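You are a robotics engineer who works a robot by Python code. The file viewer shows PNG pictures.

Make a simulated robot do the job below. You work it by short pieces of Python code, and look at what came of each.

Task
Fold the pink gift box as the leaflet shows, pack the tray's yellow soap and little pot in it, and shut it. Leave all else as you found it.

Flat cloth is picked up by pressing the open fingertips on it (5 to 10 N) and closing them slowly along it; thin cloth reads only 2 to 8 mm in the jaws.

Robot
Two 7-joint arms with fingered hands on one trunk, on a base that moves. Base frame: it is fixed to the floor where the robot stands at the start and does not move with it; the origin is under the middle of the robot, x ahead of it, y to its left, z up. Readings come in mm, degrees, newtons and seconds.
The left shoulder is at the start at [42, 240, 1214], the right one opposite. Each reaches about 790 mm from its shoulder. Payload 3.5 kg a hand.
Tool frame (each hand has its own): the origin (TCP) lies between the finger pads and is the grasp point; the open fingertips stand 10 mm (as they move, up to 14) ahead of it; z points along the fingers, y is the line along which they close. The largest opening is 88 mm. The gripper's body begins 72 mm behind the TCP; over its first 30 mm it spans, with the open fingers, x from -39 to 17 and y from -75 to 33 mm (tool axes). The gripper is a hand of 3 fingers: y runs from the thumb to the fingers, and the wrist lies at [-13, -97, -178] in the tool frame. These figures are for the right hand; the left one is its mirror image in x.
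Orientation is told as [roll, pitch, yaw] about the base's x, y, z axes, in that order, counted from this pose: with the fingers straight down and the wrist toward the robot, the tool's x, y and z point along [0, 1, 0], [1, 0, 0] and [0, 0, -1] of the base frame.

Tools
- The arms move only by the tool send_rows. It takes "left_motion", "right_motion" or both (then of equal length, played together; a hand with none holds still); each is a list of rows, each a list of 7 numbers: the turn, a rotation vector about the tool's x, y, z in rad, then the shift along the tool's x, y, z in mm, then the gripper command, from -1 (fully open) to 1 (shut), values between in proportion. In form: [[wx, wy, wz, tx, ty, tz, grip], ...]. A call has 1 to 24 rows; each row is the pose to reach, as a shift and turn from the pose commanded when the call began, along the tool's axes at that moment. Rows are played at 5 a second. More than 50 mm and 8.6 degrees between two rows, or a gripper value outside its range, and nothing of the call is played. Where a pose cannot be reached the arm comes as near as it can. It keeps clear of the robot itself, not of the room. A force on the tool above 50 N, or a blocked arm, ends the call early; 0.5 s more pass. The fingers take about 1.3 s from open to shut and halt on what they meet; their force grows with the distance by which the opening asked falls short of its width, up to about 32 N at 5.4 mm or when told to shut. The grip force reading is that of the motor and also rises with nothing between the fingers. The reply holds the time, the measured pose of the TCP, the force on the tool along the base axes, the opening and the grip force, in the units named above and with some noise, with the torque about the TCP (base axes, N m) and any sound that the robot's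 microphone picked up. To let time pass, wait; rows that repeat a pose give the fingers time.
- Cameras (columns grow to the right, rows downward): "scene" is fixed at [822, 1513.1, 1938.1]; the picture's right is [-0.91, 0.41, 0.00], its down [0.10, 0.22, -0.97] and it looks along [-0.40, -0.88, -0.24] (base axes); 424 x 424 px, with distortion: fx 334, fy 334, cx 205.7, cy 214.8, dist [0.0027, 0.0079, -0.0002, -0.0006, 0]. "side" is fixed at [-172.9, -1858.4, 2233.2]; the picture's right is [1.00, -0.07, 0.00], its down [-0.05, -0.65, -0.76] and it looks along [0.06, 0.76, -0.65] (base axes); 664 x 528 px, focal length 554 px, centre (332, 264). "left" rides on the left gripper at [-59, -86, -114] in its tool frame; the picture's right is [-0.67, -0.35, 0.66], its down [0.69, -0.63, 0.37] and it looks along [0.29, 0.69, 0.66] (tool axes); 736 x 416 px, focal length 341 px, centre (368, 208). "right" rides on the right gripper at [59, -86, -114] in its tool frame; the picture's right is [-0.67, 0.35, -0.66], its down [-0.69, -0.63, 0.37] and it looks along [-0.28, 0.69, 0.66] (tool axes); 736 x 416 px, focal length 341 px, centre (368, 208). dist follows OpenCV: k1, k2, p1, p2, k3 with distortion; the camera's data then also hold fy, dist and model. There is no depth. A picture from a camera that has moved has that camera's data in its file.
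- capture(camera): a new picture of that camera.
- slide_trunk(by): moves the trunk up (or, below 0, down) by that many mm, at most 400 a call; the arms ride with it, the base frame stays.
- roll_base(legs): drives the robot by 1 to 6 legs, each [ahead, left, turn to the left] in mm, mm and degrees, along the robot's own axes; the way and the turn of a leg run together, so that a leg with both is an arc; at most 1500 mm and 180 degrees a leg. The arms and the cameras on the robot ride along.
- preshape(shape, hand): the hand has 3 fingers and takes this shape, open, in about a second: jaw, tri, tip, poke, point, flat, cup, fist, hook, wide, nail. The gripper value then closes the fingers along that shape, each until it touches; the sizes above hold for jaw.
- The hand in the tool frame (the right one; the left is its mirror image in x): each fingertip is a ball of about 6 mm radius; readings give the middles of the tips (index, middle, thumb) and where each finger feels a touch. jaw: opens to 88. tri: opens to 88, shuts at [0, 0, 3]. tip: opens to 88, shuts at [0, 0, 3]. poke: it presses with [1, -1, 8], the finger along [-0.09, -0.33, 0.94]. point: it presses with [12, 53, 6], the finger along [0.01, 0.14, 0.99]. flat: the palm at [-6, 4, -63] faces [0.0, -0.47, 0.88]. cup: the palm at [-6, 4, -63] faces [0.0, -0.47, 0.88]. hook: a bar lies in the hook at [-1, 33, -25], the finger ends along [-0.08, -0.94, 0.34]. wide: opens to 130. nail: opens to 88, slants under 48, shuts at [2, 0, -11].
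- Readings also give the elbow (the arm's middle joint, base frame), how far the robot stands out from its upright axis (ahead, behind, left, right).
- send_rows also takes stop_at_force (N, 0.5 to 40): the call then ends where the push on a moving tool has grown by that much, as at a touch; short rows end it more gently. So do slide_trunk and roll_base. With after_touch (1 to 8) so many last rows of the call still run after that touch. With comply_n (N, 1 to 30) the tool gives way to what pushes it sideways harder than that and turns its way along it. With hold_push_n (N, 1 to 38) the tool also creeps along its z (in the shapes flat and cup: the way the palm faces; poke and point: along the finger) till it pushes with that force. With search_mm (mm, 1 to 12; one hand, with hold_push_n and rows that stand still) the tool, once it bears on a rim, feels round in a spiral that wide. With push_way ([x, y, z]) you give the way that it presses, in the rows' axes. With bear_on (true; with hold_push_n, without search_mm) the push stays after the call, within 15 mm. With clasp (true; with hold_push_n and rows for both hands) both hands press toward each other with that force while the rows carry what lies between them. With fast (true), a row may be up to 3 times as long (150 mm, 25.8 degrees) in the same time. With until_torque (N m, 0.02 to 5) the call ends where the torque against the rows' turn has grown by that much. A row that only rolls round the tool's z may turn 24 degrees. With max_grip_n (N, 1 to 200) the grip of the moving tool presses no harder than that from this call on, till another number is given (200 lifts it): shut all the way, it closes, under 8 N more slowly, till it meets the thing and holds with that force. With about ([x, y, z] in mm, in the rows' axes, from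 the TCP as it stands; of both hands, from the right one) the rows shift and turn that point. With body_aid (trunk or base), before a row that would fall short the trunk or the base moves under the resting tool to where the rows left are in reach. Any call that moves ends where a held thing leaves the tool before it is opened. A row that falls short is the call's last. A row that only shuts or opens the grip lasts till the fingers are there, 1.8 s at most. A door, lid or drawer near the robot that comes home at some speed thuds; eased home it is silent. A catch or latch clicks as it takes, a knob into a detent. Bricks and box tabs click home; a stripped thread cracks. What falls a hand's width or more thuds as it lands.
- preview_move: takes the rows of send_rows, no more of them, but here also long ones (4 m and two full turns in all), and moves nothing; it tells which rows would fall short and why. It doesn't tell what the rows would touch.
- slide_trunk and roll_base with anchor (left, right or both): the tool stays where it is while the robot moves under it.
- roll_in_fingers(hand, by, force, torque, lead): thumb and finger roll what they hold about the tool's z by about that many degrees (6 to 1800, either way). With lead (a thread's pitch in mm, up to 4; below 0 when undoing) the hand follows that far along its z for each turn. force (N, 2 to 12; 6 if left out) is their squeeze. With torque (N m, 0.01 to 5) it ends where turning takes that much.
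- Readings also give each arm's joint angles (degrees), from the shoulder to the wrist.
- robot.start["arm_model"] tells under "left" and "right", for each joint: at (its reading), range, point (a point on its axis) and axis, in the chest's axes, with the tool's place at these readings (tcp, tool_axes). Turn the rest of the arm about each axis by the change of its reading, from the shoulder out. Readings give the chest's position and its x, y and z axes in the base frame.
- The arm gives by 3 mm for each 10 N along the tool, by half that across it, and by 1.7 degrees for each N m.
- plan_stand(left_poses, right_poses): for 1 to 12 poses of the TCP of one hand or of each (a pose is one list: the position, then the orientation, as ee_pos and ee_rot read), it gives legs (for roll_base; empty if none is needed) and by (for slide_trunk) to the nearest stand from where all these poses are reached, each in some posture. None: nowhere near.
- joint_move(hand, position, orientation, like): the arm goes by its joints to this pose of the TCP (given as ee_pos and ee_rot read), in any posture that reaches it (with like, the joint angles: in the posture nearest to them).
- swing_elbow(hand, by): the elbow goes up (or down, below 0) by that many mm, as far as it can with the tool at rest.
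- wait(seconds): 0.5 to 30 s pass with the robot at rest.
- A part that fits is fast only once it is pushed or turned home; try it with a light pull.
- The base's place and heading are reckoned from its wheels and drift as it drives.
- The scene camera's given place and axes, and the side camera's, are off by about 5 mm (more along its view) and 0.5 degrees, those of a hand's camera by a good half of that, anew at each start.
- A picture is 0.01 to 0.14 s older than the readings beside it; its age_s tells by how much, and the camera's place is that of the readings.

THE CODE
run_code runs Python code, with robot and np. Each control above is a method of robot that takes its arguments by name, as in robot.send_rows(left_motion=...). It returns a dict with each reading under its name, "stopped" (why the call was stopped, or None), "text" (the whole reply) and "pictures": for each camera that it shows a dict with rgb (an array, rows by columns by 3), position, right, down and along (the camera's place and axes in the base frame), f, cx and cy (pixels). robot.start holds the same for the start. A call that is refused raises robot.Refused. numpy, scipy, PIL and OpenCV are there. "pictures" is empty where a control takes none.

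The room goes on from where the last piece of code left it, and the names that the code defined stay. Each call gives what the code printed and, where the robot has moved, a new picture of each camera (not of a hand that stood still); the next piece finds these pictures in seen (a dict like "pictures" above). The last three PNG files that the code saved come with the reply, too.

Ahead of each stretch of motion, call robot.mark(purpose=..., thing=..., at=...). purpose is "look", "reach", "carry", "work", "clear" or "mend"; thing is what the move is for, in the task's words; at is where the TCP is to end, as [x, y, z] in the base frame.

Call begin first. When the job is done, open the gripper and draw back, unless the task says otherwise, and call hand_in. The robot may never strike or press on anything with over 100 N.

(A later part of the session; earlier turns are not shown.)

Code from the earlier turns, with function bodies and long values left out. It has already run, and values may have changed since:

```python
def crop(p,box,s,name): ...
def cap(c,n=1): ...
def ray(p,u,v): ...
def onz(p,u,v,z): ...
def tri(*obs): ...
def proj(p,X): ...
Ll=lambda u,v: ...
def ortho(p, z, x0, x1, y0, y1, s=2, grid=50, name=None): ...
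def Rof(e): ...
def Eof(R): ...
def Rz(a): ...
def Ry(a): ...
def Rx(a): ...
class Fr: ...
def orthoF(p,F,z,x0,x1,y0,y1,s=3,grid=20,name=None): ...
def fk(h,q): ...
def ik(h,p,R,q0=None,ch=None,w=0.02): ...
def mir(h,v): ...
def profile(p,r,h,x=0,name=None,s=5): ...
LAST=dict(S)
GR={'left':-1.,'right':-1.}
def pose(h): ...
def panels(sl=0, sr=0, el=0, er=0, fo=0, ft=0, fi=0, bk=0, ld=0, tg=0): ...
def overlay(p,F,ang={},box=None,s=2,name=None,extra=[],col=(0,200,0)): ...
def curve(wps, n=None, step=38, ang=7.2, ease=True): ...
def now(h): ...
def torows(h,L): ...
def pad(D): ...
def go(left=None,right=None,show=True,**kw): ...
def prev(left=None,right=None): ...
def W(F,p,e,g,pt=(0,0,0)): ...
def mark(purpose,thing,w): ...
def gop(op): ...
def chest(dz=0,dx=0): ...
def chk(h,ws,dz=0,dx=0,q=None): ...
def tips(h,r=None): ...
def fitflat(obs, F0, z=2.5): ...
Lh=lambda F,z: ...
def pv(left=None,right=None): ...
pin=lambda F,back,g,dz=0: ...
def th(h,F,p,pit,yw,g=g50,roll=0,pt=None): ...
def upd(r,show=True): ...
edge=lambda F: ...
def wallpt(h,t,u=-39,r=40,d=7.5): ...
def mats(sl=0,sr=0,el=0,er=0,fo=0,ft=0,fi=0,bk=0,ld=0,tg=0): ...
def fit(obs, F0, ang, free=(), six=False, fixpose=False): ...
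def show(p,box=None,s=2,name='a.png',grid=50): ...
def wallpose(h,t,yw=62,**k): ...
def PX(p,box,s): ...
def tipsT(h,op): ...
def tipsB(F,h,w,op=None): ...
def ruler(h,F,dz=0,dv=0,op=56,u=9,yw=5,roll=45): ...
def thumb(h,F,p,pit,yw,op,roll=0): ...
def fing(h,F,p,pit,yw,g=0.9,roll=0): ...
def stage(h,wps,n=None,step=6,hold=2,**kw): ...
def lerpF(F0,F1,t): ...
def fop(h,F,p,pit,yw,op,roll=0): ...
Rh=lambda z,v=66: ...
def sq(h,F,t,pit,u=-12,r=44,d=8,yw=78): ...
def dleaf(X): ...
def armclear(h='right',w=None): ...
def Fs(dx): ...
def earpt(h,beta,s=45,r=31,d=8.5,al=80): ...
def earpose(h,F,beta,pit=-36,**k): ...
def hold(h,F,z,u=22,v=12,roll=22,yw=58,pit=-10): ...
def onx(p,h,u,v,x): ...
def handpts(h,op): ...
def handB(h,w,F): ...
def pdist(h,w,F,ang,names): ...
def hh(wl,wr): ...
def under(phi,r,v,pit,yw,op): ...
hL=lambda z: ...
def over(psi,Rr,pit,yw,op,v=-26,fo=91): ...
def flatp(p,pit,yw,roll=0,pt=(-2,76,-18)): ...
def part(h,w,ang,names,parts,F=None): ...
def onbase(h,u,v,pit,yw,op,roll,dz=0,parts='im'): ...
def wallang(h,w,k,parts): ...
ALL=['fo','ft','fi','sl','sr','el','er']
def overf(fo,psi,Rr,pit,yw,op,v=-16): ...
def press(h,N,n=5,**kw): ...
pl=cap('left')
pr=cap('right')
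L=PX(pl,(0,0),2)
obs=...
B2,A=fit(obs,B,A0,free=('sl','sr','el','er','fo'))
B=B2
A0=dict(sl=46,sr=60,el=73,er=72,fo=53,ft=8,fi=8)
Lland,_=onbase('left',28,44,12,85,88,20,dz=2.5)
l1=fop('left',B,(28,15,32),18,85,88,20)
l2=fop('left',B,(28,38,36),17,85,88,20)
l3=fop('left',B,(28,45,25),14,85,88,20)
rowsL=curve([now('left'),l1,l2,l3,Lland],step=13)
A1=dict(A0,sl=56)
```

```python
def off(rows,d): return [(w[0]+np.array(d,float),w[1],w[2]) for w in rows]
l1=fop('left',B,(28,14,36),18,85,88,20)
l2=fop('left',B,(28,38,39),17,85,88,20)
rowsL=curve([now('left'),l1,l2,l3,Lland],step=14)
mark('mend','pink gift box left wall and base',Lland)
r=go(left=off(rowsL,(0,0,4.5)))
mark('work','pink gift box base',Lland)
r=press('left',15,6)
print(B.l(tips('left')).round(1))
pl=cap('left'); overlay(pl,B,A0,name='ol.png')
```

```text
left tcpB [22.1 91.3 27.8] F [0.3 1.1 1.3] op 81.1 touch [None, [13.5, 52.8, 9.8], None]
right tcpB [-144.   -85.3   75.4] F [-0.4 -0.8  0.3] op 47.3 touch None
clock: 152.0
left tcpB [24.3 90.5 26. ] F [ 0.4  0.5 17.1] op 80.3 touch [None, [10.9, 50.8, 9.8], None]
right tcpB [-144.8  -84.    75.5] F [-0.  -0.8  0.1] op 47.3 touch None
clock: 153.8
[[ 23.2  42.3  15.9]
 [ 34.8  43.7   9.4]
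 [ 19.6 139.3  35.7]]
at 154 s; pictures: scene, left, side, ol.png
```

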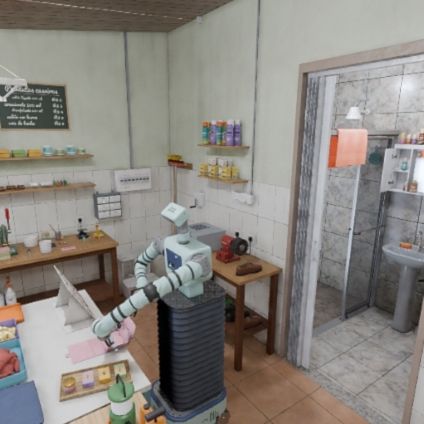

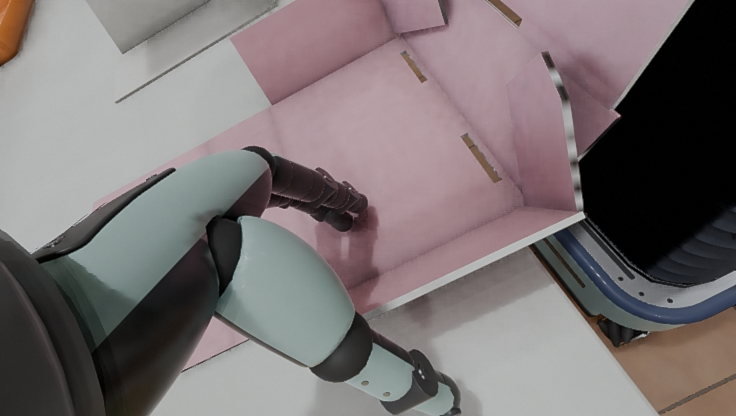

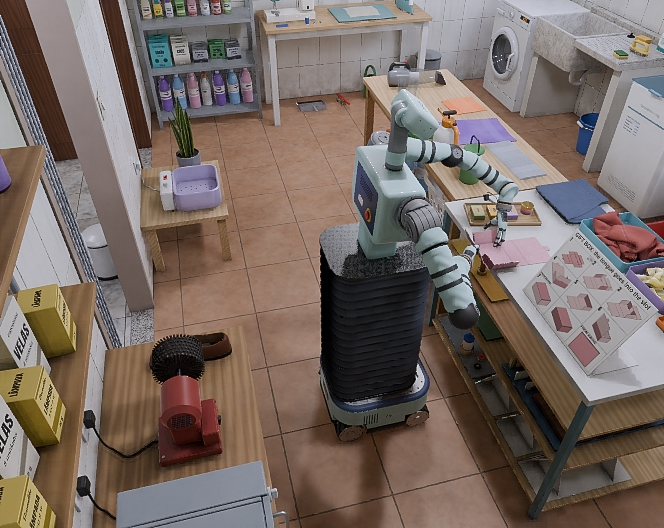

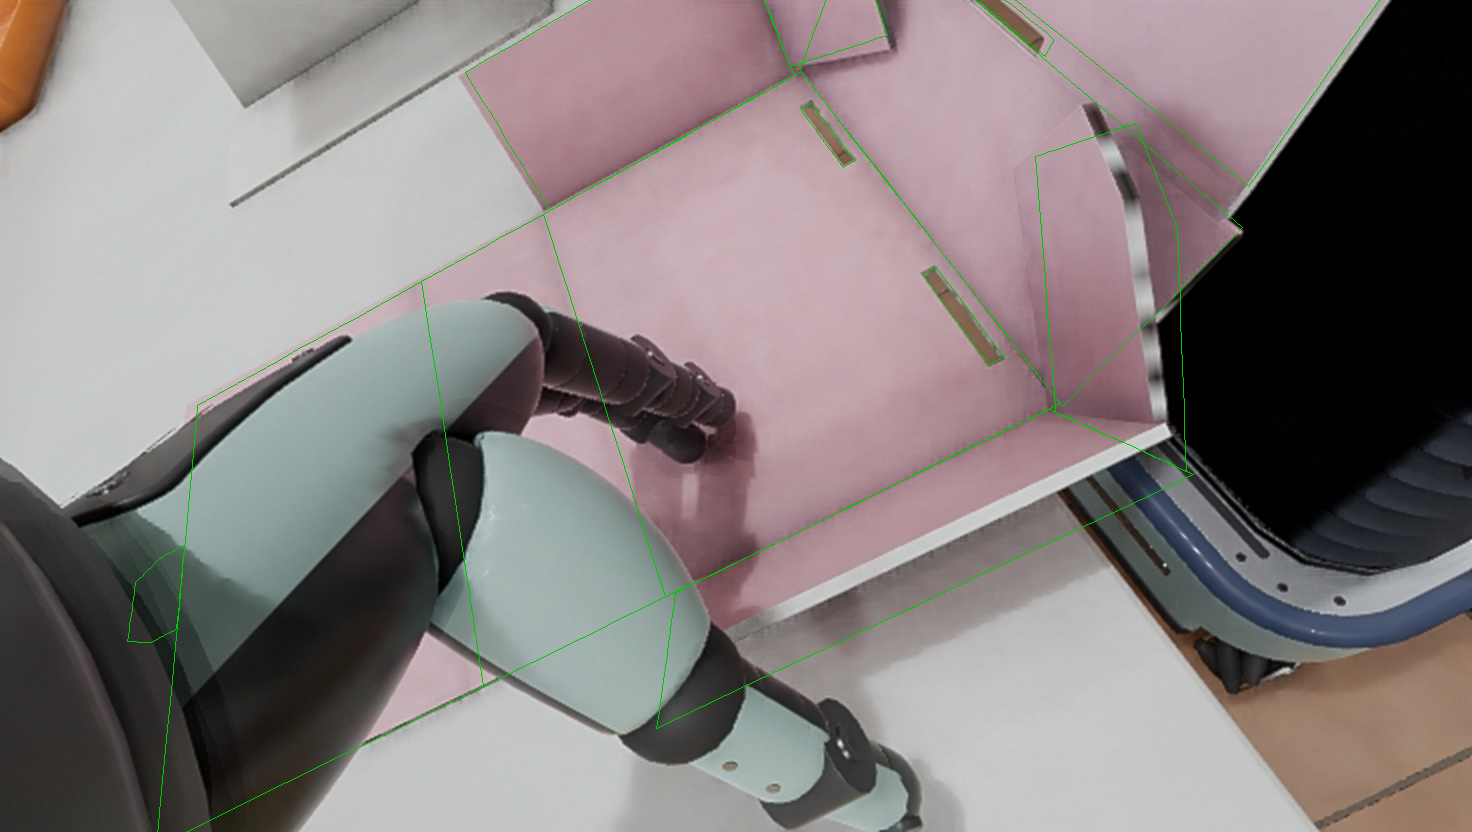

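```python
A0=dict(sl=56,sr=57,el=73,er=72,fo=53,ft=8,fi=8)
ws=[overf(*a,v=-12)[0] for a in [(53,16,42,-38,38,48),(70,17,42,-38,31,48),(87,20,43,-38,24,50)]]
print(B.l(tips('right')).round(1)); print([tipsB(B,'right',w).round().tolist() for w in ws])
rows=curve([now('right')]+ws,step=14)
print(len(rows),pv(right=rows))
mark('work','pink gift box front wall',ws[-1])
r=go(right=rows)
print(B.l(tips('right')).round(1))
pl=cap('left'); pr=cap('right'); A1=dict(A0,el=92,er=92,fo=87,ft=10,fi=10)
overlay(pl,B,A1,name='ol.png'); overlay(pr,B,A1,name='or.png')
```

```text
[[-129.3  -63.6   89. ]
 [-119.8  -72.7   90. ]
 [-161.4  -99.9   55.2]]
[[[-127.0, -7.0, 82.0], [-117.0, -17.0, 82.0], [-161.0, -40.0, 46.0]], [[-94.0, -7.0, 99.0], [-86.0, -18.0, 99.0], [-133.0, -35.0, 62.0]], [[-59.0, -6.0, 105.0], [-52.0, -18.0, 105.0], [-102.0, -30.0, 67.0]]]
11 11 rows: every row is in reach
left tcpB [23.4 92.4 24.9] F [-1.6  3.3 15.4] op 80.2 touch [None, [13.3, 52.6, 8.3], None]
right tcpB [-80.5 -21.2  89.3] F [-0.9 -0.4  0.2] op 49.7 touch [None, [-13.0, 35.9, 6.2], None]
clock: 158.9
[[ -59.3   -6.2  104.1]
 [ -53.1  -18.5  105.7]
 [-100.7  -31.    68. ]]
at 159 s; pictures: scene, right, side, ol.png, or.png
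```

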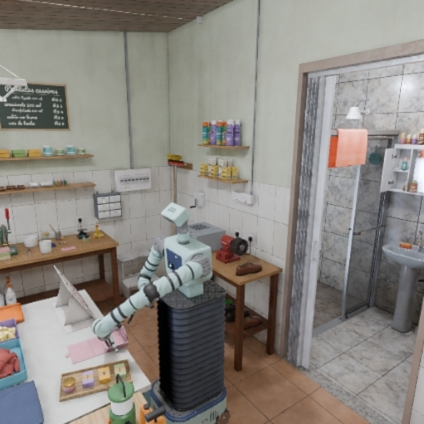

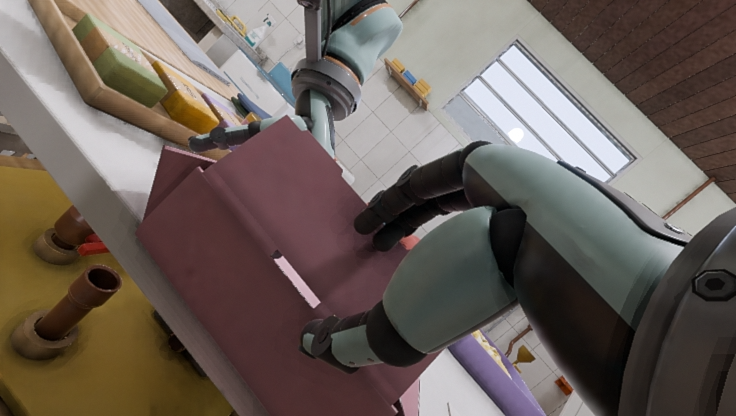

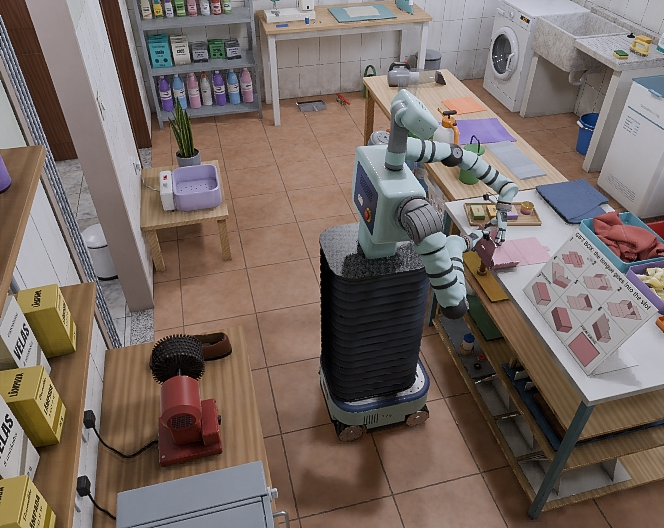

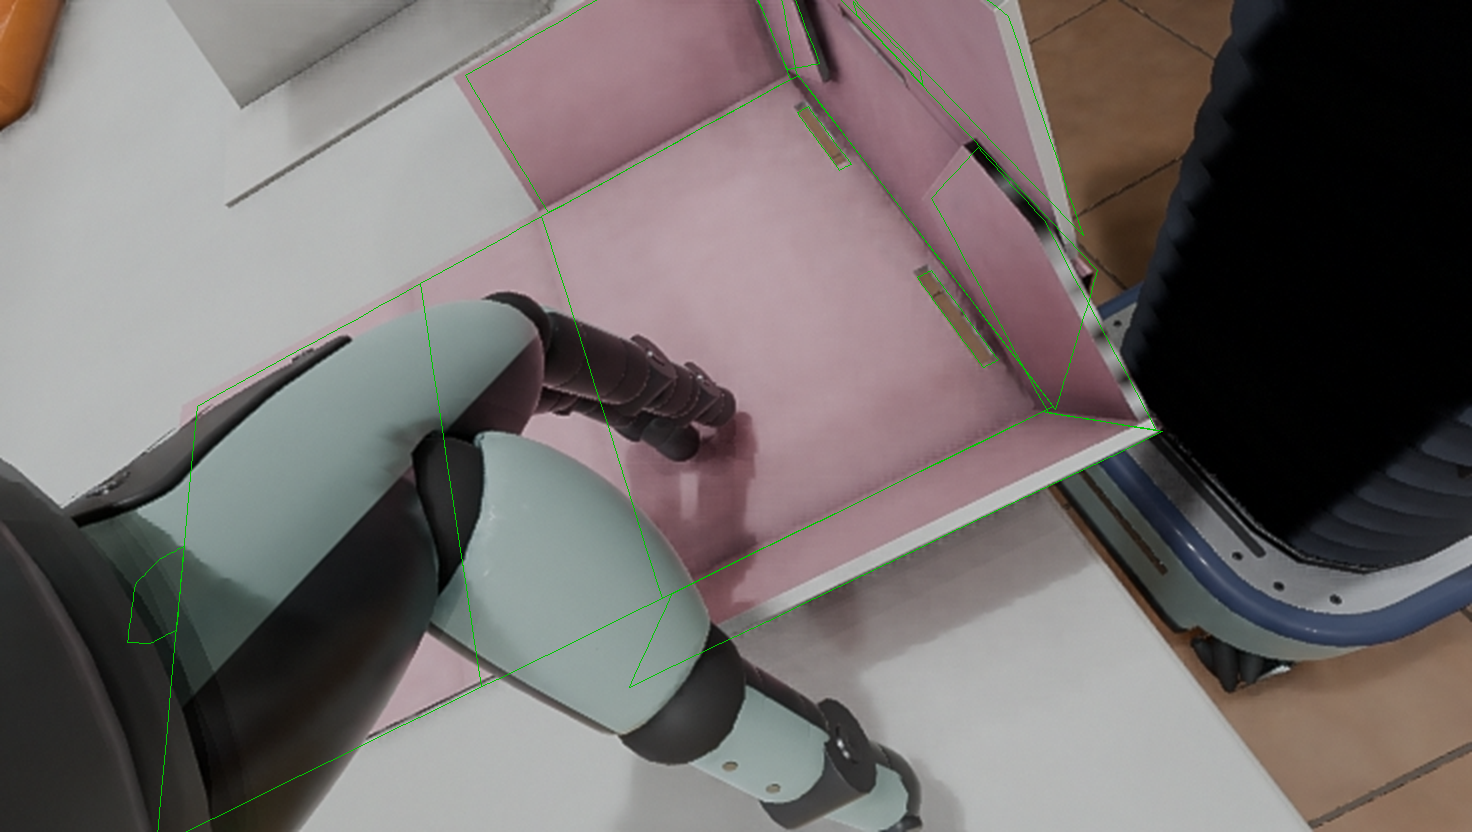

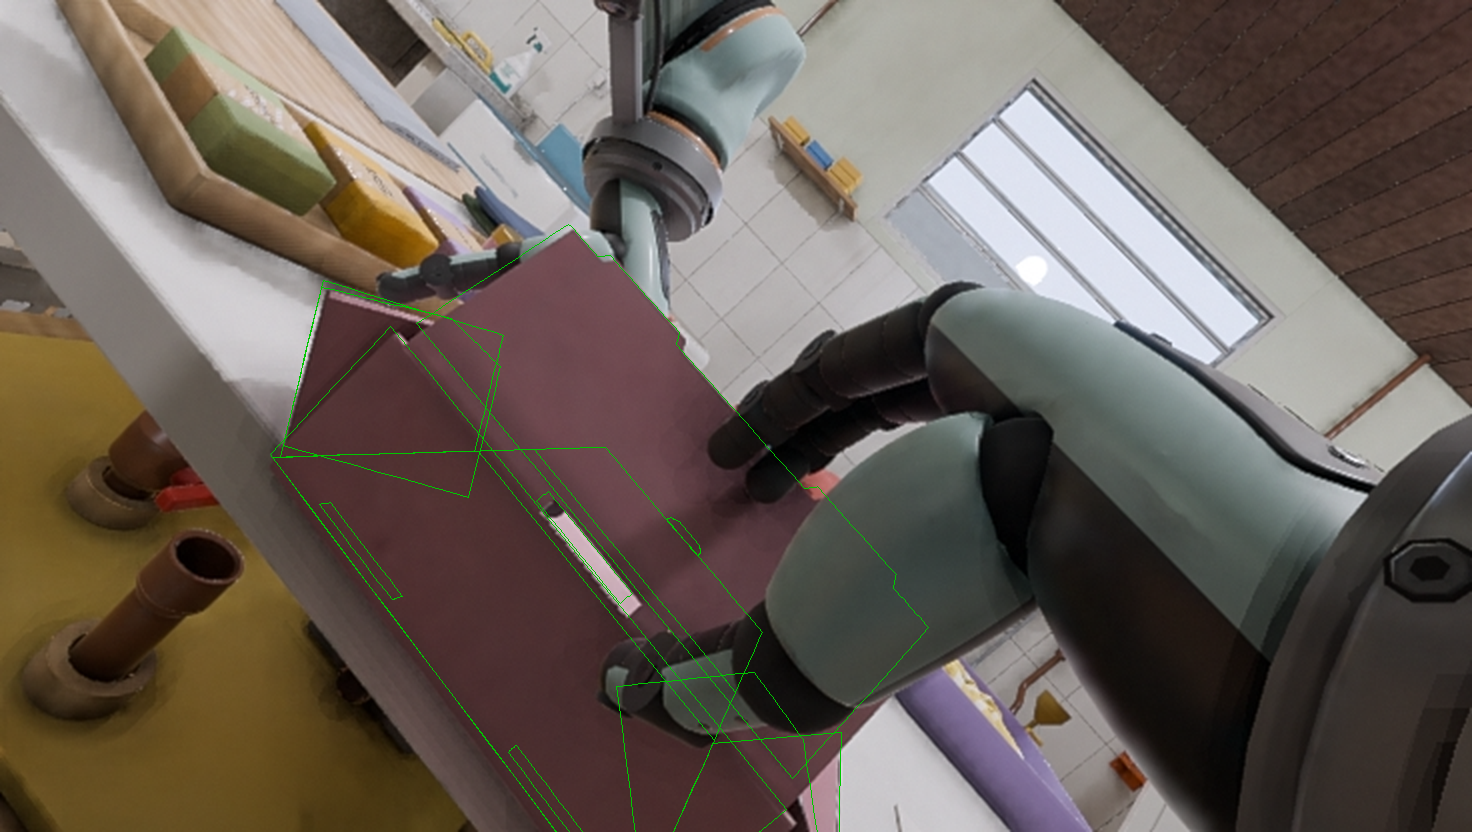

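```python
B=Fr(B.w((1,-1.5,0)),B.yaw)
print(B.l(tips('left')).round(1), LAST['left_fingertips'])
for op in (48,50,52,54):
    w,_=onbase('left',28,41,24,85,op,20,dz=0.5); print(op,tipsB(B,'left',w).round().tolist(),wallang('left',w,'sl','tp'))
Lm,_=onbase('left',28,43.5,16,85,70,20,dz=0.5)
Lup,_=onbase('left',28,41,24,85,52,20,dz=0.5)
rows=curve([now('left'),Lm,Lup],n=8)
print([wallang('left',w,'sl','tp') for w in rows],pv(left=rows))
mark('work','pink gift box left wall',Lup)
R0=now('left')[1]
r=go(left=rows+[rows[-1]]*3,hold_push_n=14,bear_on=True,push_way=[float(x) for x in R0.T@[0,0,-1.]])
print(B.l(tips('left')).round(1))
pl=cap('left'); pr=cap('right'); A1=dict(A0,sl=88,el=92,er=92,fo=87,ft=10,fi=10)
overlay(pl,B,A1,name='ol.png'); overlay(pr,B,A1,name='or.png')
```

```text
[[ 21.1  45.8  14.8]
 [ 34.   47.5   8.4]
 [ 17.8 142.8  34.6]] [[-4.9, 48.9, 1.8], [9.5, 49.6, 3.3], [-0.3, -50.0, 0.8]]
48 [[22.0, 40.0, 14.0], [34.0, 42.0, 9.0], [21.0, 95.0, 38.0]] (np.float64(90.0), 't1.2', [29.0, 135.0])
50 [[22.0, 40.0, 14.0], [34.0, 42.0, 9.0], [21.0, 97.0, 38.0]] (np.float64(88.0), 't1.2', [29.0, 135.0])
52 [[22.0, 40.0, 14.0], [34.0, 42.0, 9.0], [21.0, 99.0, 39.0]] (np.float64(86.0), 't1.2', [29.0, 135.0])
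54 [[22.0, 40.0, 14.0], [34.0, 42.0, 9.0], [21.0, 101.0, 40.0]] (np.float64(84.0), 't1.2', [29.0, 135.0])
[None, None, (np.float64(48.0), 't0.6', [23.0, 135.0]), (np.float64(58.5), 't0.8', [24.0, 135.0]), (np.float64(67.5), 't1.2', [28.0, 135.0]), (np.float64(76.0), 't1.2', [28.0, 135.0]), (np.float64(83.0), 't1.2', [29.0, 135.0]), (np.float64(86.0), 't1.2', [29.0, 135.0])] 8 rows: every row is in reach
Traceback (most recent call last):
  File "code88", line 12, in <module>
    r=go(left=rows+[rows[-1]]*3,hold_push_n=14,bear_on=True,push_way=[float(x) for x in R0.T@[0,0,-1.]])
  File "code10", line 30, in go
    r=robot.send_rows(**{h+'_motion':torows(h,v[i:i+m]) for h,v in D.items()},**kw)
Refused: row 1 steps farther than a row can; nothing moved
at 161 s; pictures: scene, side
```

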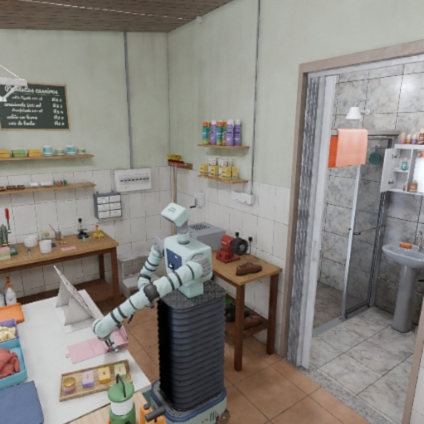

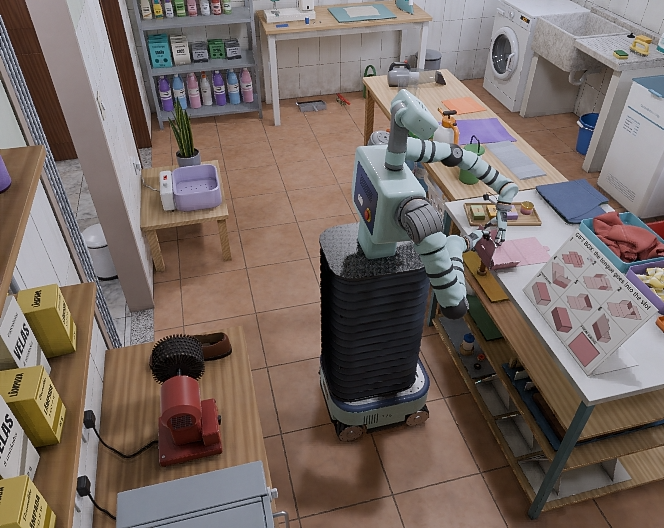

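```python
print(np.array(torows('left',rows)).round(3)); print(LAST['left_ee_pos'],LAST['left_ee_rot'],GR)
r=robot.preview_move(left_motion=[[0,0,0,0,0,0,-1]]); print(r['text'])
```

```text
[[ -0.4   0.2  -1.3   1.4   0.4  -1.3  -0.9]
 [ -0.4   0.1  -1.3   3.9   1.1  -3.6  -0.8]
 [ -0.4   0.1  -1.3   6.4   1.8  -5.9  -0.7]
 [ -0.4   0.1  -1.3   9.    2.6  -8.3  -0.6]
 [ -0.3   0.1  -1.3  11.6   3.5 -10.6  -0.5]
 [ -0.3   0.1  -1.4  14.3   4.4 -13.   -0.3]
 [ -0.3   0.   -1.4  17.1   5.4 -15.5  -0.2]
 [ -0.2   0.   -1.4  18.4   5.9 -16.6  -0.2]]
[625.9, -68.9, 825.4] [-20.4, 11.9, -77.8] {'left': -1.0, 'right': -0.13636363636363646}
every row is in reach
left fingertips at the last pose, as now bent (base frame): [[630.0, -118.0, 810.0], [642.0, -115.0, 804.0], [614.0, -22.0, 831.0]]
at 164 s; pictures: scene, side
```

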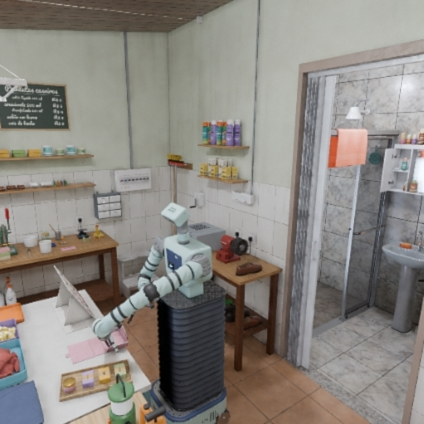

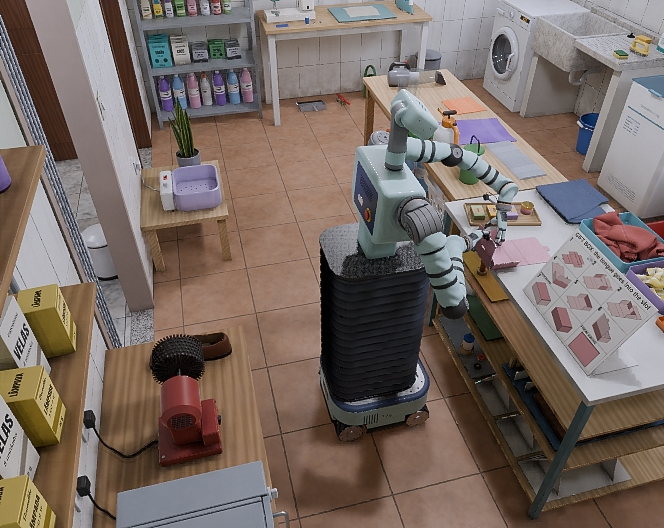

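```python
R0=np.array([[0,1,0],[1,0,0],[0,0,-1.]])
import types
def gl(f,acc):
    def walk(c):
        for n in c.co_names:
            if n in globals() and not isinstance(globals()[n],(types.FunctionType,types.ModuleType,type)): acc.setdefault(n,set()).add(f.__name__)
        for k in c.co_consts:
            if isinstance(k,types.CodeType): walk(k)
    walk(f.__code__)
acc={}
for n,f in list(globals().items()):
    if isinstance(f,types.FunctionType) and f.__code__.co_filename.startswith('code'): gl(f,acc)
for n,v in acc.items(): print(n,type(globals()[n]).__name__,sorted(v)[:8])
print(B.l(tips('left')).round(1)); print(np.array(torows('left',rows)).round(2).tolist())
```

```text
robot Robot ['cap', 'go', 'mark', 'prev', 'pv']
A dict ['<lambda>']
R0 ndarray ['Eof', 'Rof']
T Fr ['<lambda>', 'Eof', 'armclear', 'chest', 'chk', 'curve', 'fit', 'fitflat']
R ndarray ['W', 'chest', 'fit', 'orthoF', 'ruler', 'upd']
AM dict ['fk', 'ik']
CH0 tuple ['ik']
x int ['fit', 'fitflat', 'ik']
LAST dict ['armclear', 'chest', 'chk', 'pose', 'tips', 'upd']
PIC dict ['upd']
B Fr ['<lambda>', 'Fs', 'flatp', 'hh', 'onbase', 'over', 'part', 'stage']
TH ndarray ['th']
w tuple ['<lambda>', 'Fs', 'W', 'fit', 'overlay']
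GR dict ['go', 'now']
FT tuple ['fing']
LB ndarray ['dleaf']
LU ndarray ['dleaf']
LV ndarray ['dleaf']
RECT dict ['over', 'part', 'pdist']
[[ 21.1  45.8  14.8]
 [ 34.   47.5   8.4]
 [ 17.8 142.8  34.6]]
[[0.01, 0.0, -0.0, -0.13, 1.89, -0.66, -0.93], [0.03, 0.0, -0.01, -0.39, 5.12, -1.76, -0.81], [0.05, 0.0, -0.02, -0.69, 8.42, -2.86, -0.7], [0.07, 0.01, -0.03, -1.04, 11.8, -3.96, -0.58], [0.11, 0.01, -0.04, -1.44, 15.26, -5.05, -0.47], [0.14, 0.01, -0.06, -1.89, 18.8, -6.15, -0.35], [0.18, 0.01, -0.07, -2.38, 22.43, -7.25, -0.23], [0.2, 0.01, -0.08, -2.62, 24.09, -7.74, -0.18]]
at 164 s; pictures: none, as the robot has not moved
```

```python
def down(h): return [float(x) for x in now(h)[1].T@[0,0,-1.]]
mark('work','pink gift box left wall',Lup)
r=go(left=rows+[rows[-1]]*3,hold_push_n=14,bear_on=True,push_way=down('left'))
print(B.l(tips('left')).round(1))
pl=cap('left'); pr=cap('right'); A1=dict(A0,sl=88,el=92,er=92,fo=87,ft=10,fi=10)
overlay(pl,B,A1,name='ol.png'); overlay(pr,B,A1,name='or.png')
```

```text
left tcpB [26.  69.8 25.1] F [-1.7  6.2 15.5] op 50.6 touch [[-1.2, 33.9, 9.5], [12.4, 30.5, 5.8], None]
right tcpB [-81.5 -19.3  89.2] F [-0.2 -0.1  0.5] op 49.2 touch [None, [-12.8, 35.2, 6.9], None]
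clock: 166.3
[[ 22.5  41.1  10.2]
 [ 35.5  46.5   8.6]
 [ 22.1 101.6  36.5]]
at 166 s; pictures: scene, left, side, ol.png, or.png
```

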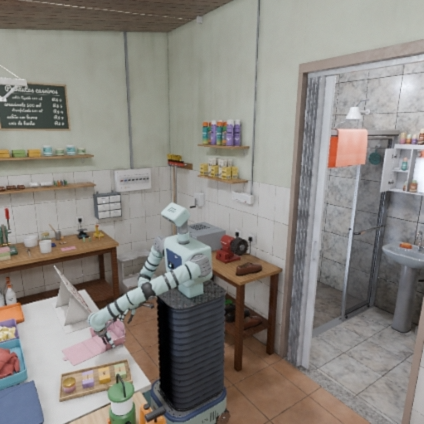

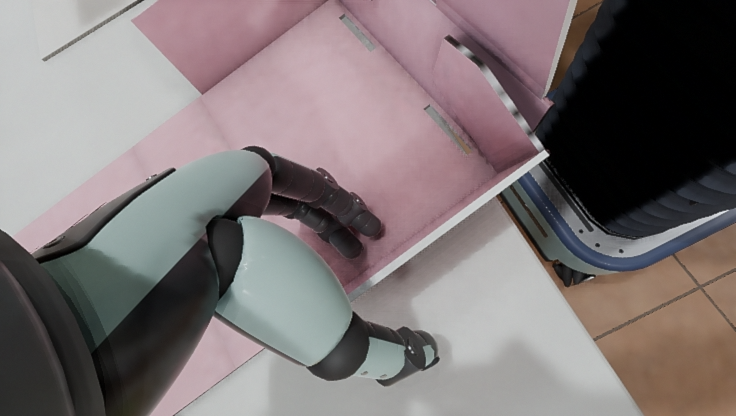

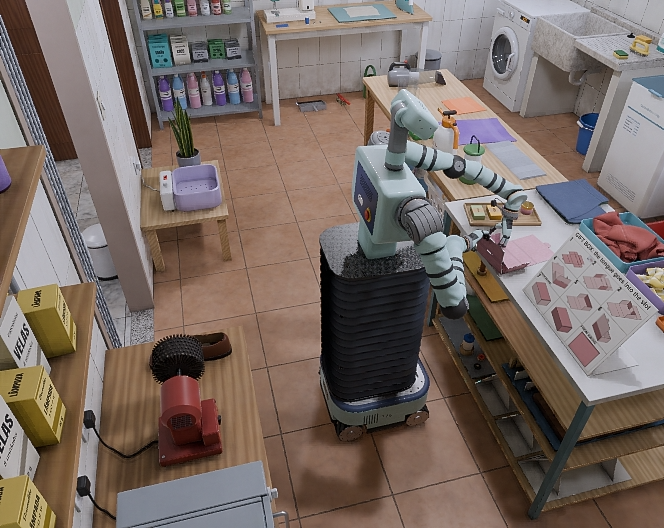

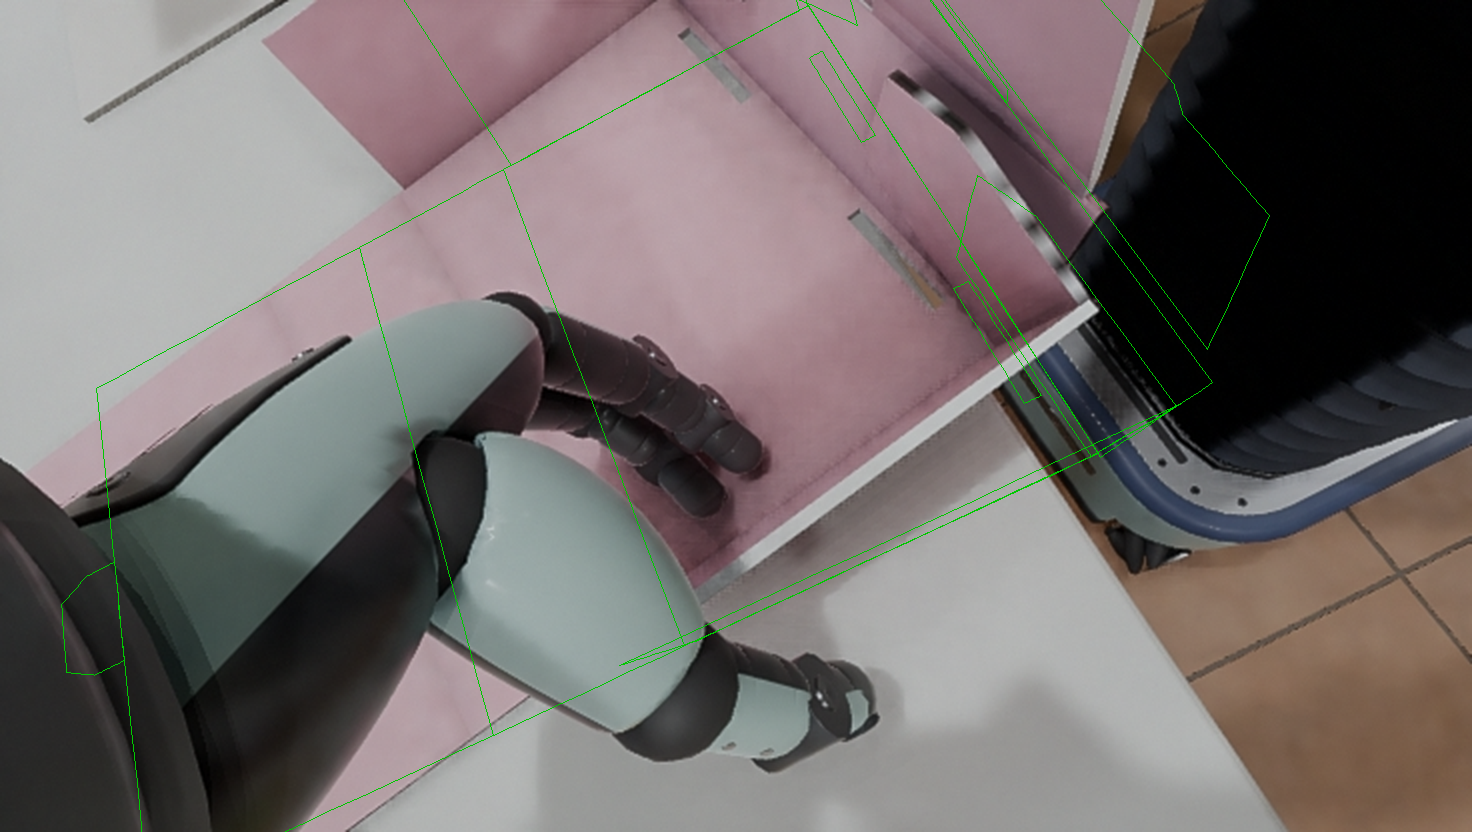

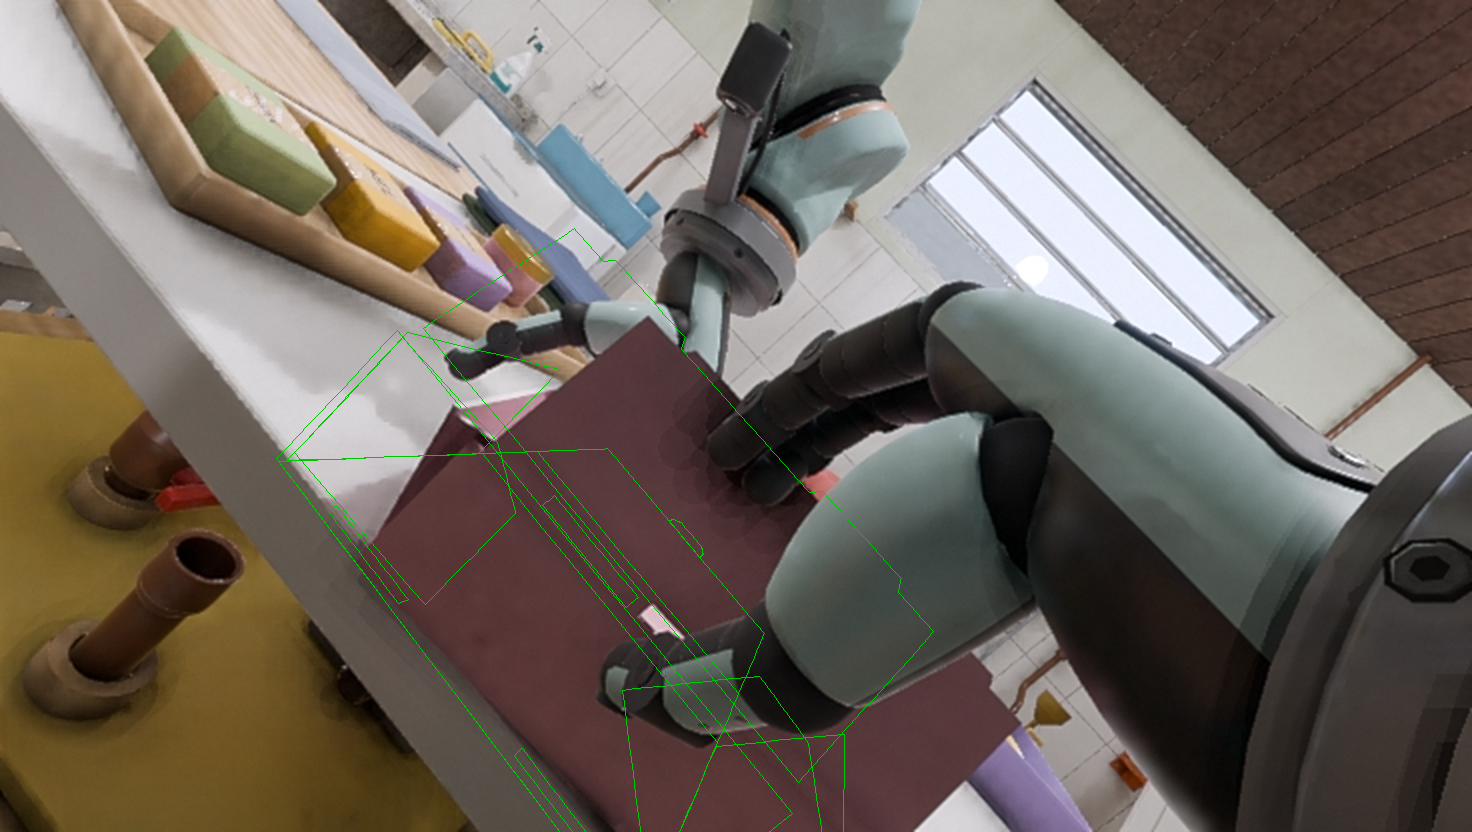

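```python
L=PX(pl,(0,0),2); Rq=PX(pr,(0,0),2)
obs=[L(263,41,'sr',(53,-135,2)),L(403,189,'sr',(53,-81.5,2)),
L(890,77,'el',(-113,123,2)),L(1088,300,'sl',(-53,135,2)),
L(678,37,'base',(-47.5,-63,2)),L(740,102,'base',(-47.5,-27,2)),L(847,218,'base',(-47.5,27,2)),L(935,311,'base',(-47.5,63,2)),
L(1103,208,'fo',(-110,82.5,2)),Rq(650,316,'fi',(-167,76,0)),Rq(376,541,'fo',(-56,82.5,0)),Rq(456,408,'sl',(-53,135,0)),Rq(1017,720,'fi',(-167,-76,0))]
def fit2(obs,F0,ang,free):
    return fit(obs,F0,ang,free=free)
B2,A=fit(obs,B,dict(A0,el=85,er=85,fo=72,ft=9,fi=9),free=('sl','sr','el','fo','fi'))
print(B.l(B2.o)); print(B2.l(tips('left')).round(1),B2.l(tips('right')).round(1))
overlay(pl,B2,A,name='ol.png'); overlay(pr,B2,A,name='or.png')
```

```text
T [ 64.4 -37.7   0. ] yaw 18.6 roll,pitch [-0.  0.] {'sl': 74.6, 'sr': 67.7, 'el': 85.0, 'er': 85.0, 'fo': 75.6, 'ft': 9.0, 'fi': 12.0} res [1.1 2.9 1.2 1.8 1.1 1.4 1.4 2.8 1.7 2.6 5.6 3.4 0.9]
[ 20.5 -23.9   0. ]
[[ 14.5  63.4  10.2]
 [ 28.2  66.3   8.6]
 [ 25.8 122.8  36.5]] [[ -75.5   35.   103.9]
 [ -71.3   21.1  103.8]
 [-121.    18.5   68. ]]
at 166 s; pictures: ol.png, or.png
```

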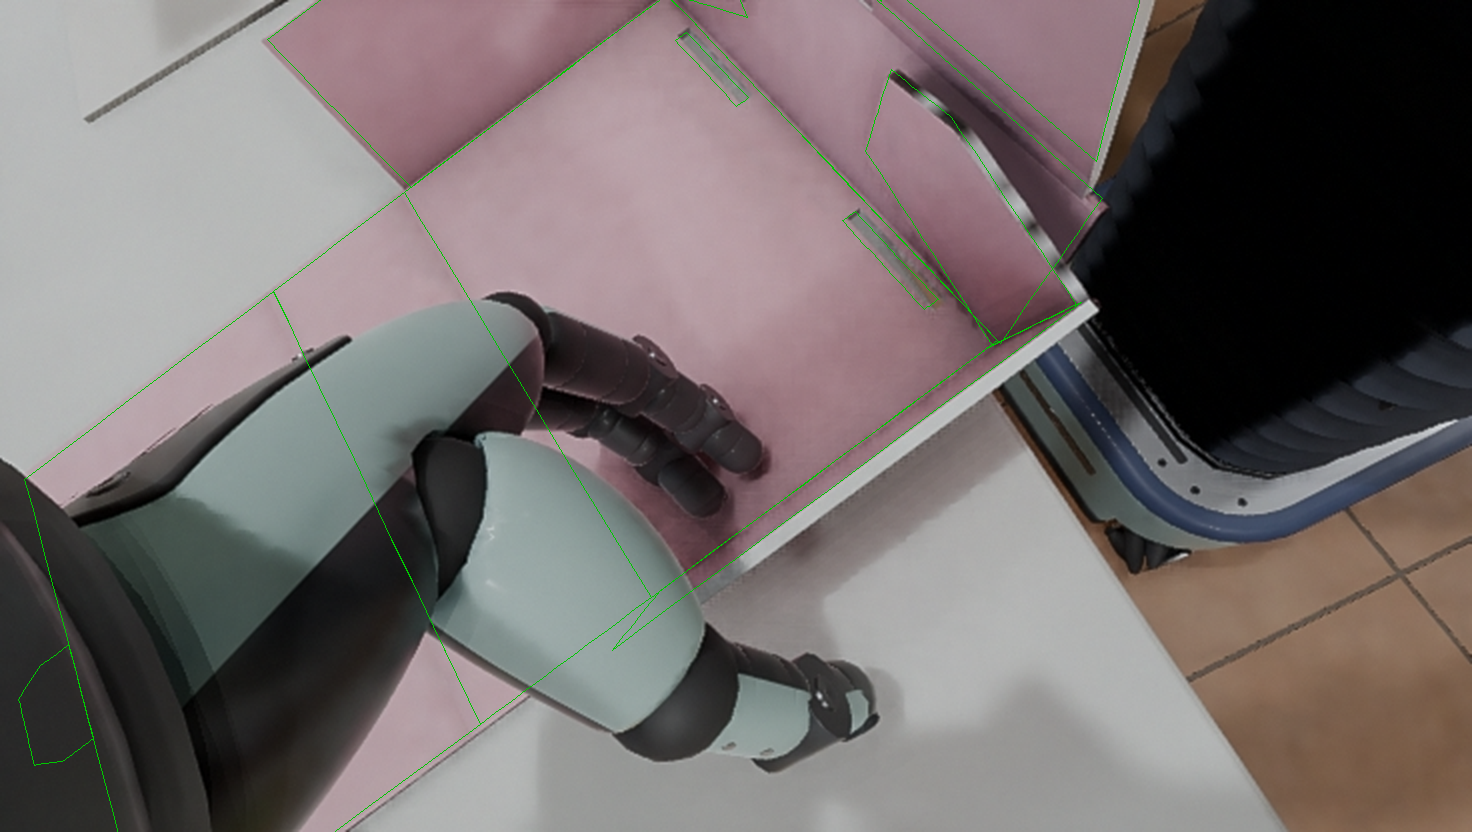

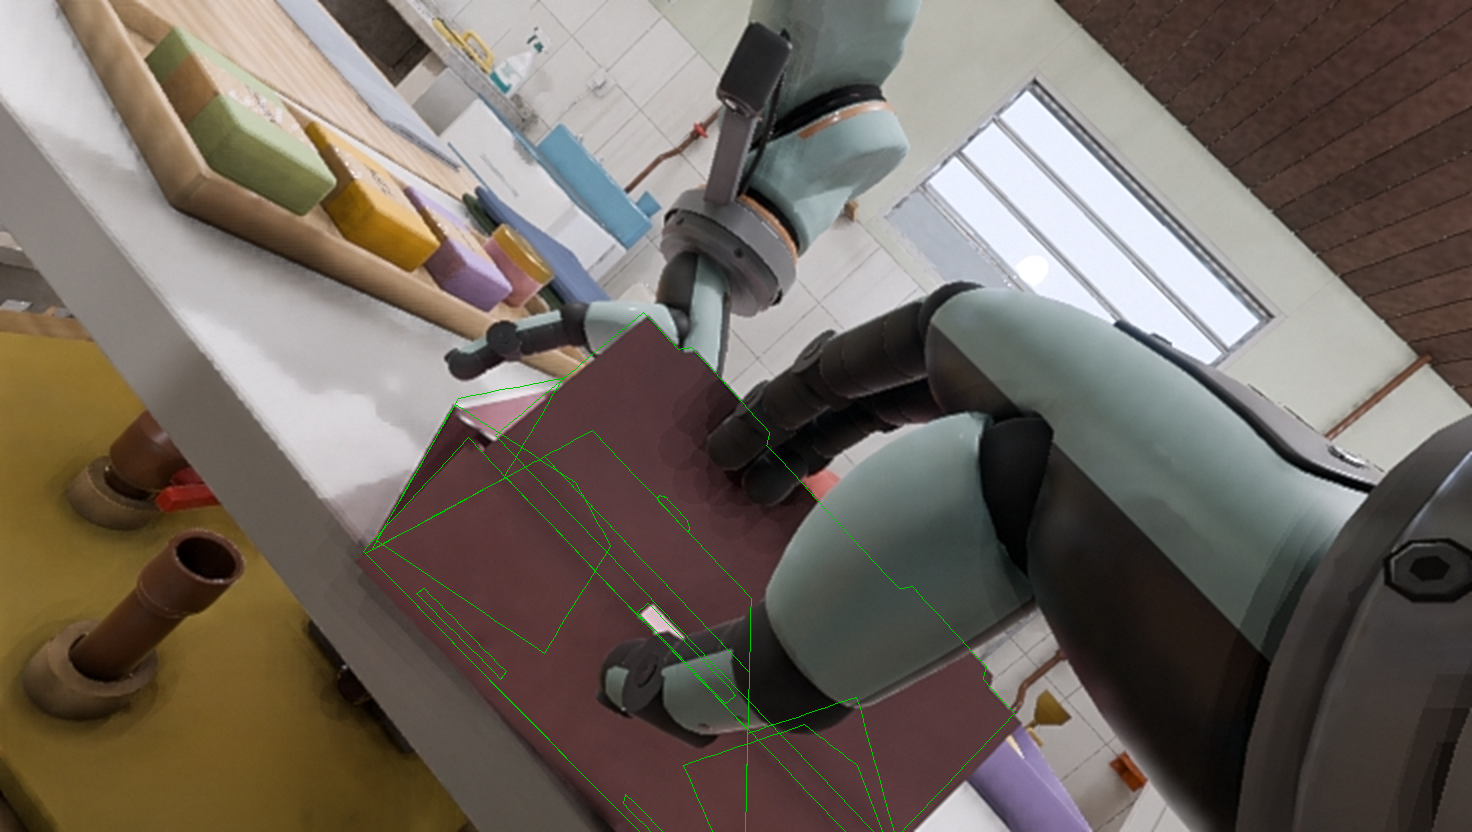

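```python
B=B2; A0=dict(sl=73,sr=61,el=78,er=72,fo=53,ft=8,fi=8)
print('leaflet corner',B.l([660,-384,800]).round(),B.l([808,-358,1063]).round(), Eof(B.R.T@now('right')[1]), Eof(B.R.T@now('left')[1]))
def rw(v,z=30,u=20,pit=-8,yw=66): return fop('right',B,(u,v,z),pit,yw,50)
for v in (-135,-125,-115,-105,-100,-97): print(v,wallang('right',rw(v),'sr','im'),tipsB(B,'right',rw(v)).round().tolist())
print(armclear('right',rw(-135)),armclear('right',rw(-98)))
r1=fop('right',B,(-118,-5,97),-36,22,50)
r2=fop('right',B,(-128,-85,82),-28,36,50)
r3=fop('right',B,(-75,-140,55),-16,52,50)
r4=fop('right',B,(-5,-140,34),-9,63,50)
r5=rw(-128)
rowsR=curve([now('right'),r1,r2,r3,r4,r5],step=32)
for w in rowsR: print(tipsB(B,'right',w).round().tolist(),pdist('right',w,B,A0,ALL),armclear('right',w)[0])
print(pv(right=rowsR))
```

```text
leaflet corner [ -44. -194.   -0.] [ 105. -217.  262.] [ -0.1 -37.8  13.4] [-19.8  24.5 -95.7]
-135 (np.float64(38.5), 'i0.4', [14.0, -135.0]) [[14.0, -133.0, 30.0], [27.0, -137.0, 29.0], [-7.0, -190.0, 22.0]]
-125 (np.float64(56.0), 'i1.2', [14.0, -135.0]) [[14.0, -123.0, 30.0], [27.0, -127.0, 29.0], [-7.0, -180.0, 22.0]]
-115 (np.float64(68.0), 'i1.4', [14.0, -135.0]) [[14.0, -113.0, 30.0], [27.0, -117.0, 29.0], [-7.0, -170.0, 22.0]]
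-105 (np.float64(79.0), 'i1.6', [13.0, -135.0]) [[14.0, -103.0, 30.0], [27.0, -107.0, 29.0], [-7.0, -160.0, 22.0]]
-100 (np.float64(84.5), 'i1.6', [13.0, -135.0]) [[14.0, -98.0, 30.0], [27.0, -102.0, 29.0], [-7.0, -155.0, 22.0]]
-97 (np.float64(88.0), 'i1.6', [13.0, -135.0]) [[14.0, -95.0, 30.0], [27.0, -99.0, 29.0], [-7.0, -152.0, 22.0]]
([344, 249, 75, 46], [[-151.0, -418.0, 338.0], [-70.0, -403.0, 290.0], [74.0, -318.0, 191.0], [85.0, -280.0, 152.0]]) ([338, 245, 79, 51], [[-141.0, -405.0, 344.0], [-62.0, -381.0, 295.0], [69.0, -281.0, 191.0], [79.0, -243.0, 152.0]])
[[-94.0, 26.0, 103.0], [-89.0, 13.0, 103.0], [-140.0, 8.0, 66.0]] (10.0, 'fi', 'i0.0', [-167.0, 27.0]) [405, 360, 334, 296]
[[-117.0, 8.0, 98.0], [-111.0, -4.0, 98.0], [-163.0, -14.0, 62.0]] (-6.2, 'fi', 'm0.0', [-168.0, -4.0]) [422, 375, 332, 293]
[[-127.0, -18.0, 93.0], [-120.0, -30.0, 93.0], [-171.0, -44.0, 59.0]] (2.0, 'fi', 'm0.4', [-168.0, -30.0]) [435, 381, 322, 281]
[[-132.0, -49.0, 88.0], [-124.0, -61.0, 88.0], [-176.0, -80.0, 57.0]] (5.5, 'fi', 'm0.8', [-168.0, -60.0]) [450, 389, 310, 267]
[[-133.0, -77.0, 83.0], [-124.0, -87.0, 83.0], [-175.0, -111.0, 54.0]] (7.6, 'fi', 'm1.0', [-168.0, -77.0]) [462, 393, 296, 253]
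[[-125.0, -99.0, 75.0], [-115.0, -108.0, 75.0], [-165.0, -139.0, 50.0]] (19.6, 'fi', 'i1.0', [-164.0, -77.0]) [459, 384, 273, 232]
[[-105.0, -121.0, 65.0], [-94.0, -130.0, 65.0], [-142.0, -166.0, 44.0]] (35.5, 'fi', 'i1.0', [-148.0, -77.0]) [446, 365, 237, 199]
[[-82.0, -136.0, 55.0], [-70.0, -144.0, 55.0], [-115.0, -185.0, 39.0]] (32.4, 'sr', 'm0.6', [-53.0, -135.0]) [426, 340, 198, 162]
[[-55.0, -141.0, 46.0], [-42.0, -147.0, 46.0], [-84.0, -193.0, 33.0]] (24.2, 'sr', 'i0.6', [-53.0, -135.0]) [403, 314, 161, 127]
[[-25.0, -140.0, 38.0], [-13.0, -145.0, 37.0], [-51.0, -195.0, 27.0]] (21.3, 'sr', 'i1.0', [-24.0, -135.0]) [378, 285, 122, 91]
[[2.0, -133.0, 32.0], [15.0, -138.0, 31.0], [-21.0, -190.0, 23.0]] (14.0, 'sr', 'i1.2', [2.0, -135.0]) [354, 259, 89, 60]
[[14.0, -126.0, 30.0], [27.0, -130.0, 29.0], [-7.0, -183.0, 22.0]] (6.9, 'sr', 'i1.2', [14.0, -135.0]) [343, 249, 76, 47]
12 rows: every row is in reach
at 166 s; pictures: scene, side
```

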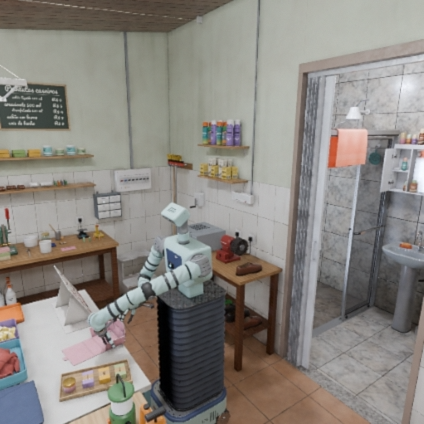

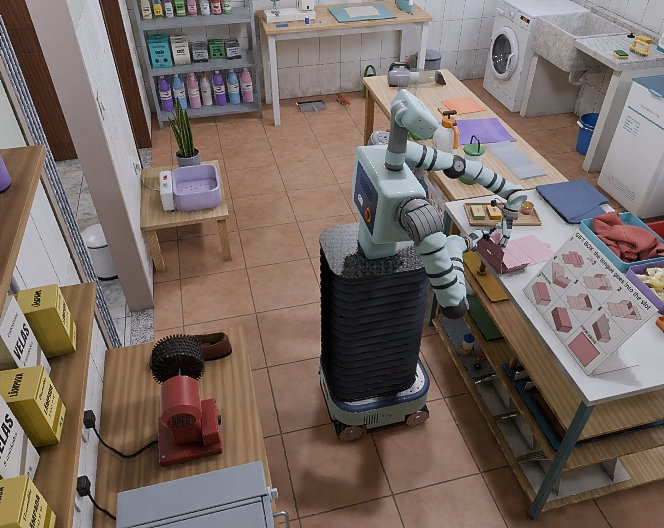

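```python
def hleaf(h,w):
    P,r,n=handpts(h,max((1-w[2])*44,3)); Q=w[0]+P@w[1].T; d=np.array([dleaf(q) for q in Q])-r; return round(float(d.min())),n[d.argmin()]
def rw(v,z=32,u=16,pit=-12,yw=20,roll=0): return fop('right',B,(u,v,z),pit,yw,50,roll)
for yw in (10,20,30):
  for v in (-128,-96):
    w=rw(v,yw=yw); print(yw,v,wallang('right',w,'sr','imt'),tipsB(B,'right',w).round().tolist(),hleaf('right',w),armclear('right',w)[0],pdist('right',w,B,A0,['fo','fi','er']))
```

```text
10 -128 (np.float64(54.5), 'i1.0', [17.0, -135.0]) [[14.0, -122.0, 32.0], [18.0, -135.0, 31.0], [-45.0, -136.0, 20.0]] (53, 'm3.0') [351, 279, 180, 130] (16.4, 'fi', 'c1.0', [-168.0, -77.0])
10 -96 (np.float64(92.0), 'i1.4', [15.0, -134.0]) [[14.0, -90.0, 32.0], [18.0, -103.0, 31.0], [-45.0, -104.0, 20.0]] (85, 'm3.0') [344, 275, 188, 143] (-8.4, 'er', 't1.4', [-53.0, -131.0])
20 -128 (np.float64(54.5), 'i1.0', [15.0, -135.0]) [[13.0, -122.0, 32.0], [19.0, -134.0, 31.0], [-42.0, -147.0, 20.0]] (43, 't0.2') [360, 282, 168, 118] (34.5, 'er', 't1.4', [-53.0, -131.0])
20 -96 (np.float64(92.0), 'i1.4', [14.0, -133.0]) [[13.0, -90.0, 32.0], [19.0, -102.0, 31.0], [-42.0, -115.0, 20.0]] (74, 't0.8') [348, 275, 173, 128] (2.8, 'er', 't1.4', [-53.0, -131.0])
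30 -128 (np.float64(54.0), 'i1.0', [14.0, -135.0]) [[12.0, -123.0, 32.0], [20.0, -134.0, 31.0], [-38.0, -156.0, 20.0]] (33, 't0.6') [365, 283, 153, 107] (46.0, 'er', 't1.2', [-53.0, -131.0])
30 -96 (np.float64(91.0), 'i1.4', [13.0, -134.0]) [[12.0, -91.0, 32.0], [20.0, -102.0, 31.0], [-38.0, -124.0, 20.0]] (63, 't1.0') [354, 275, 157, 113] (14.8, 'er', 't1.4', [-53.0, -131.0])
at 166 s; pictures: none, as the robot has not moved
```

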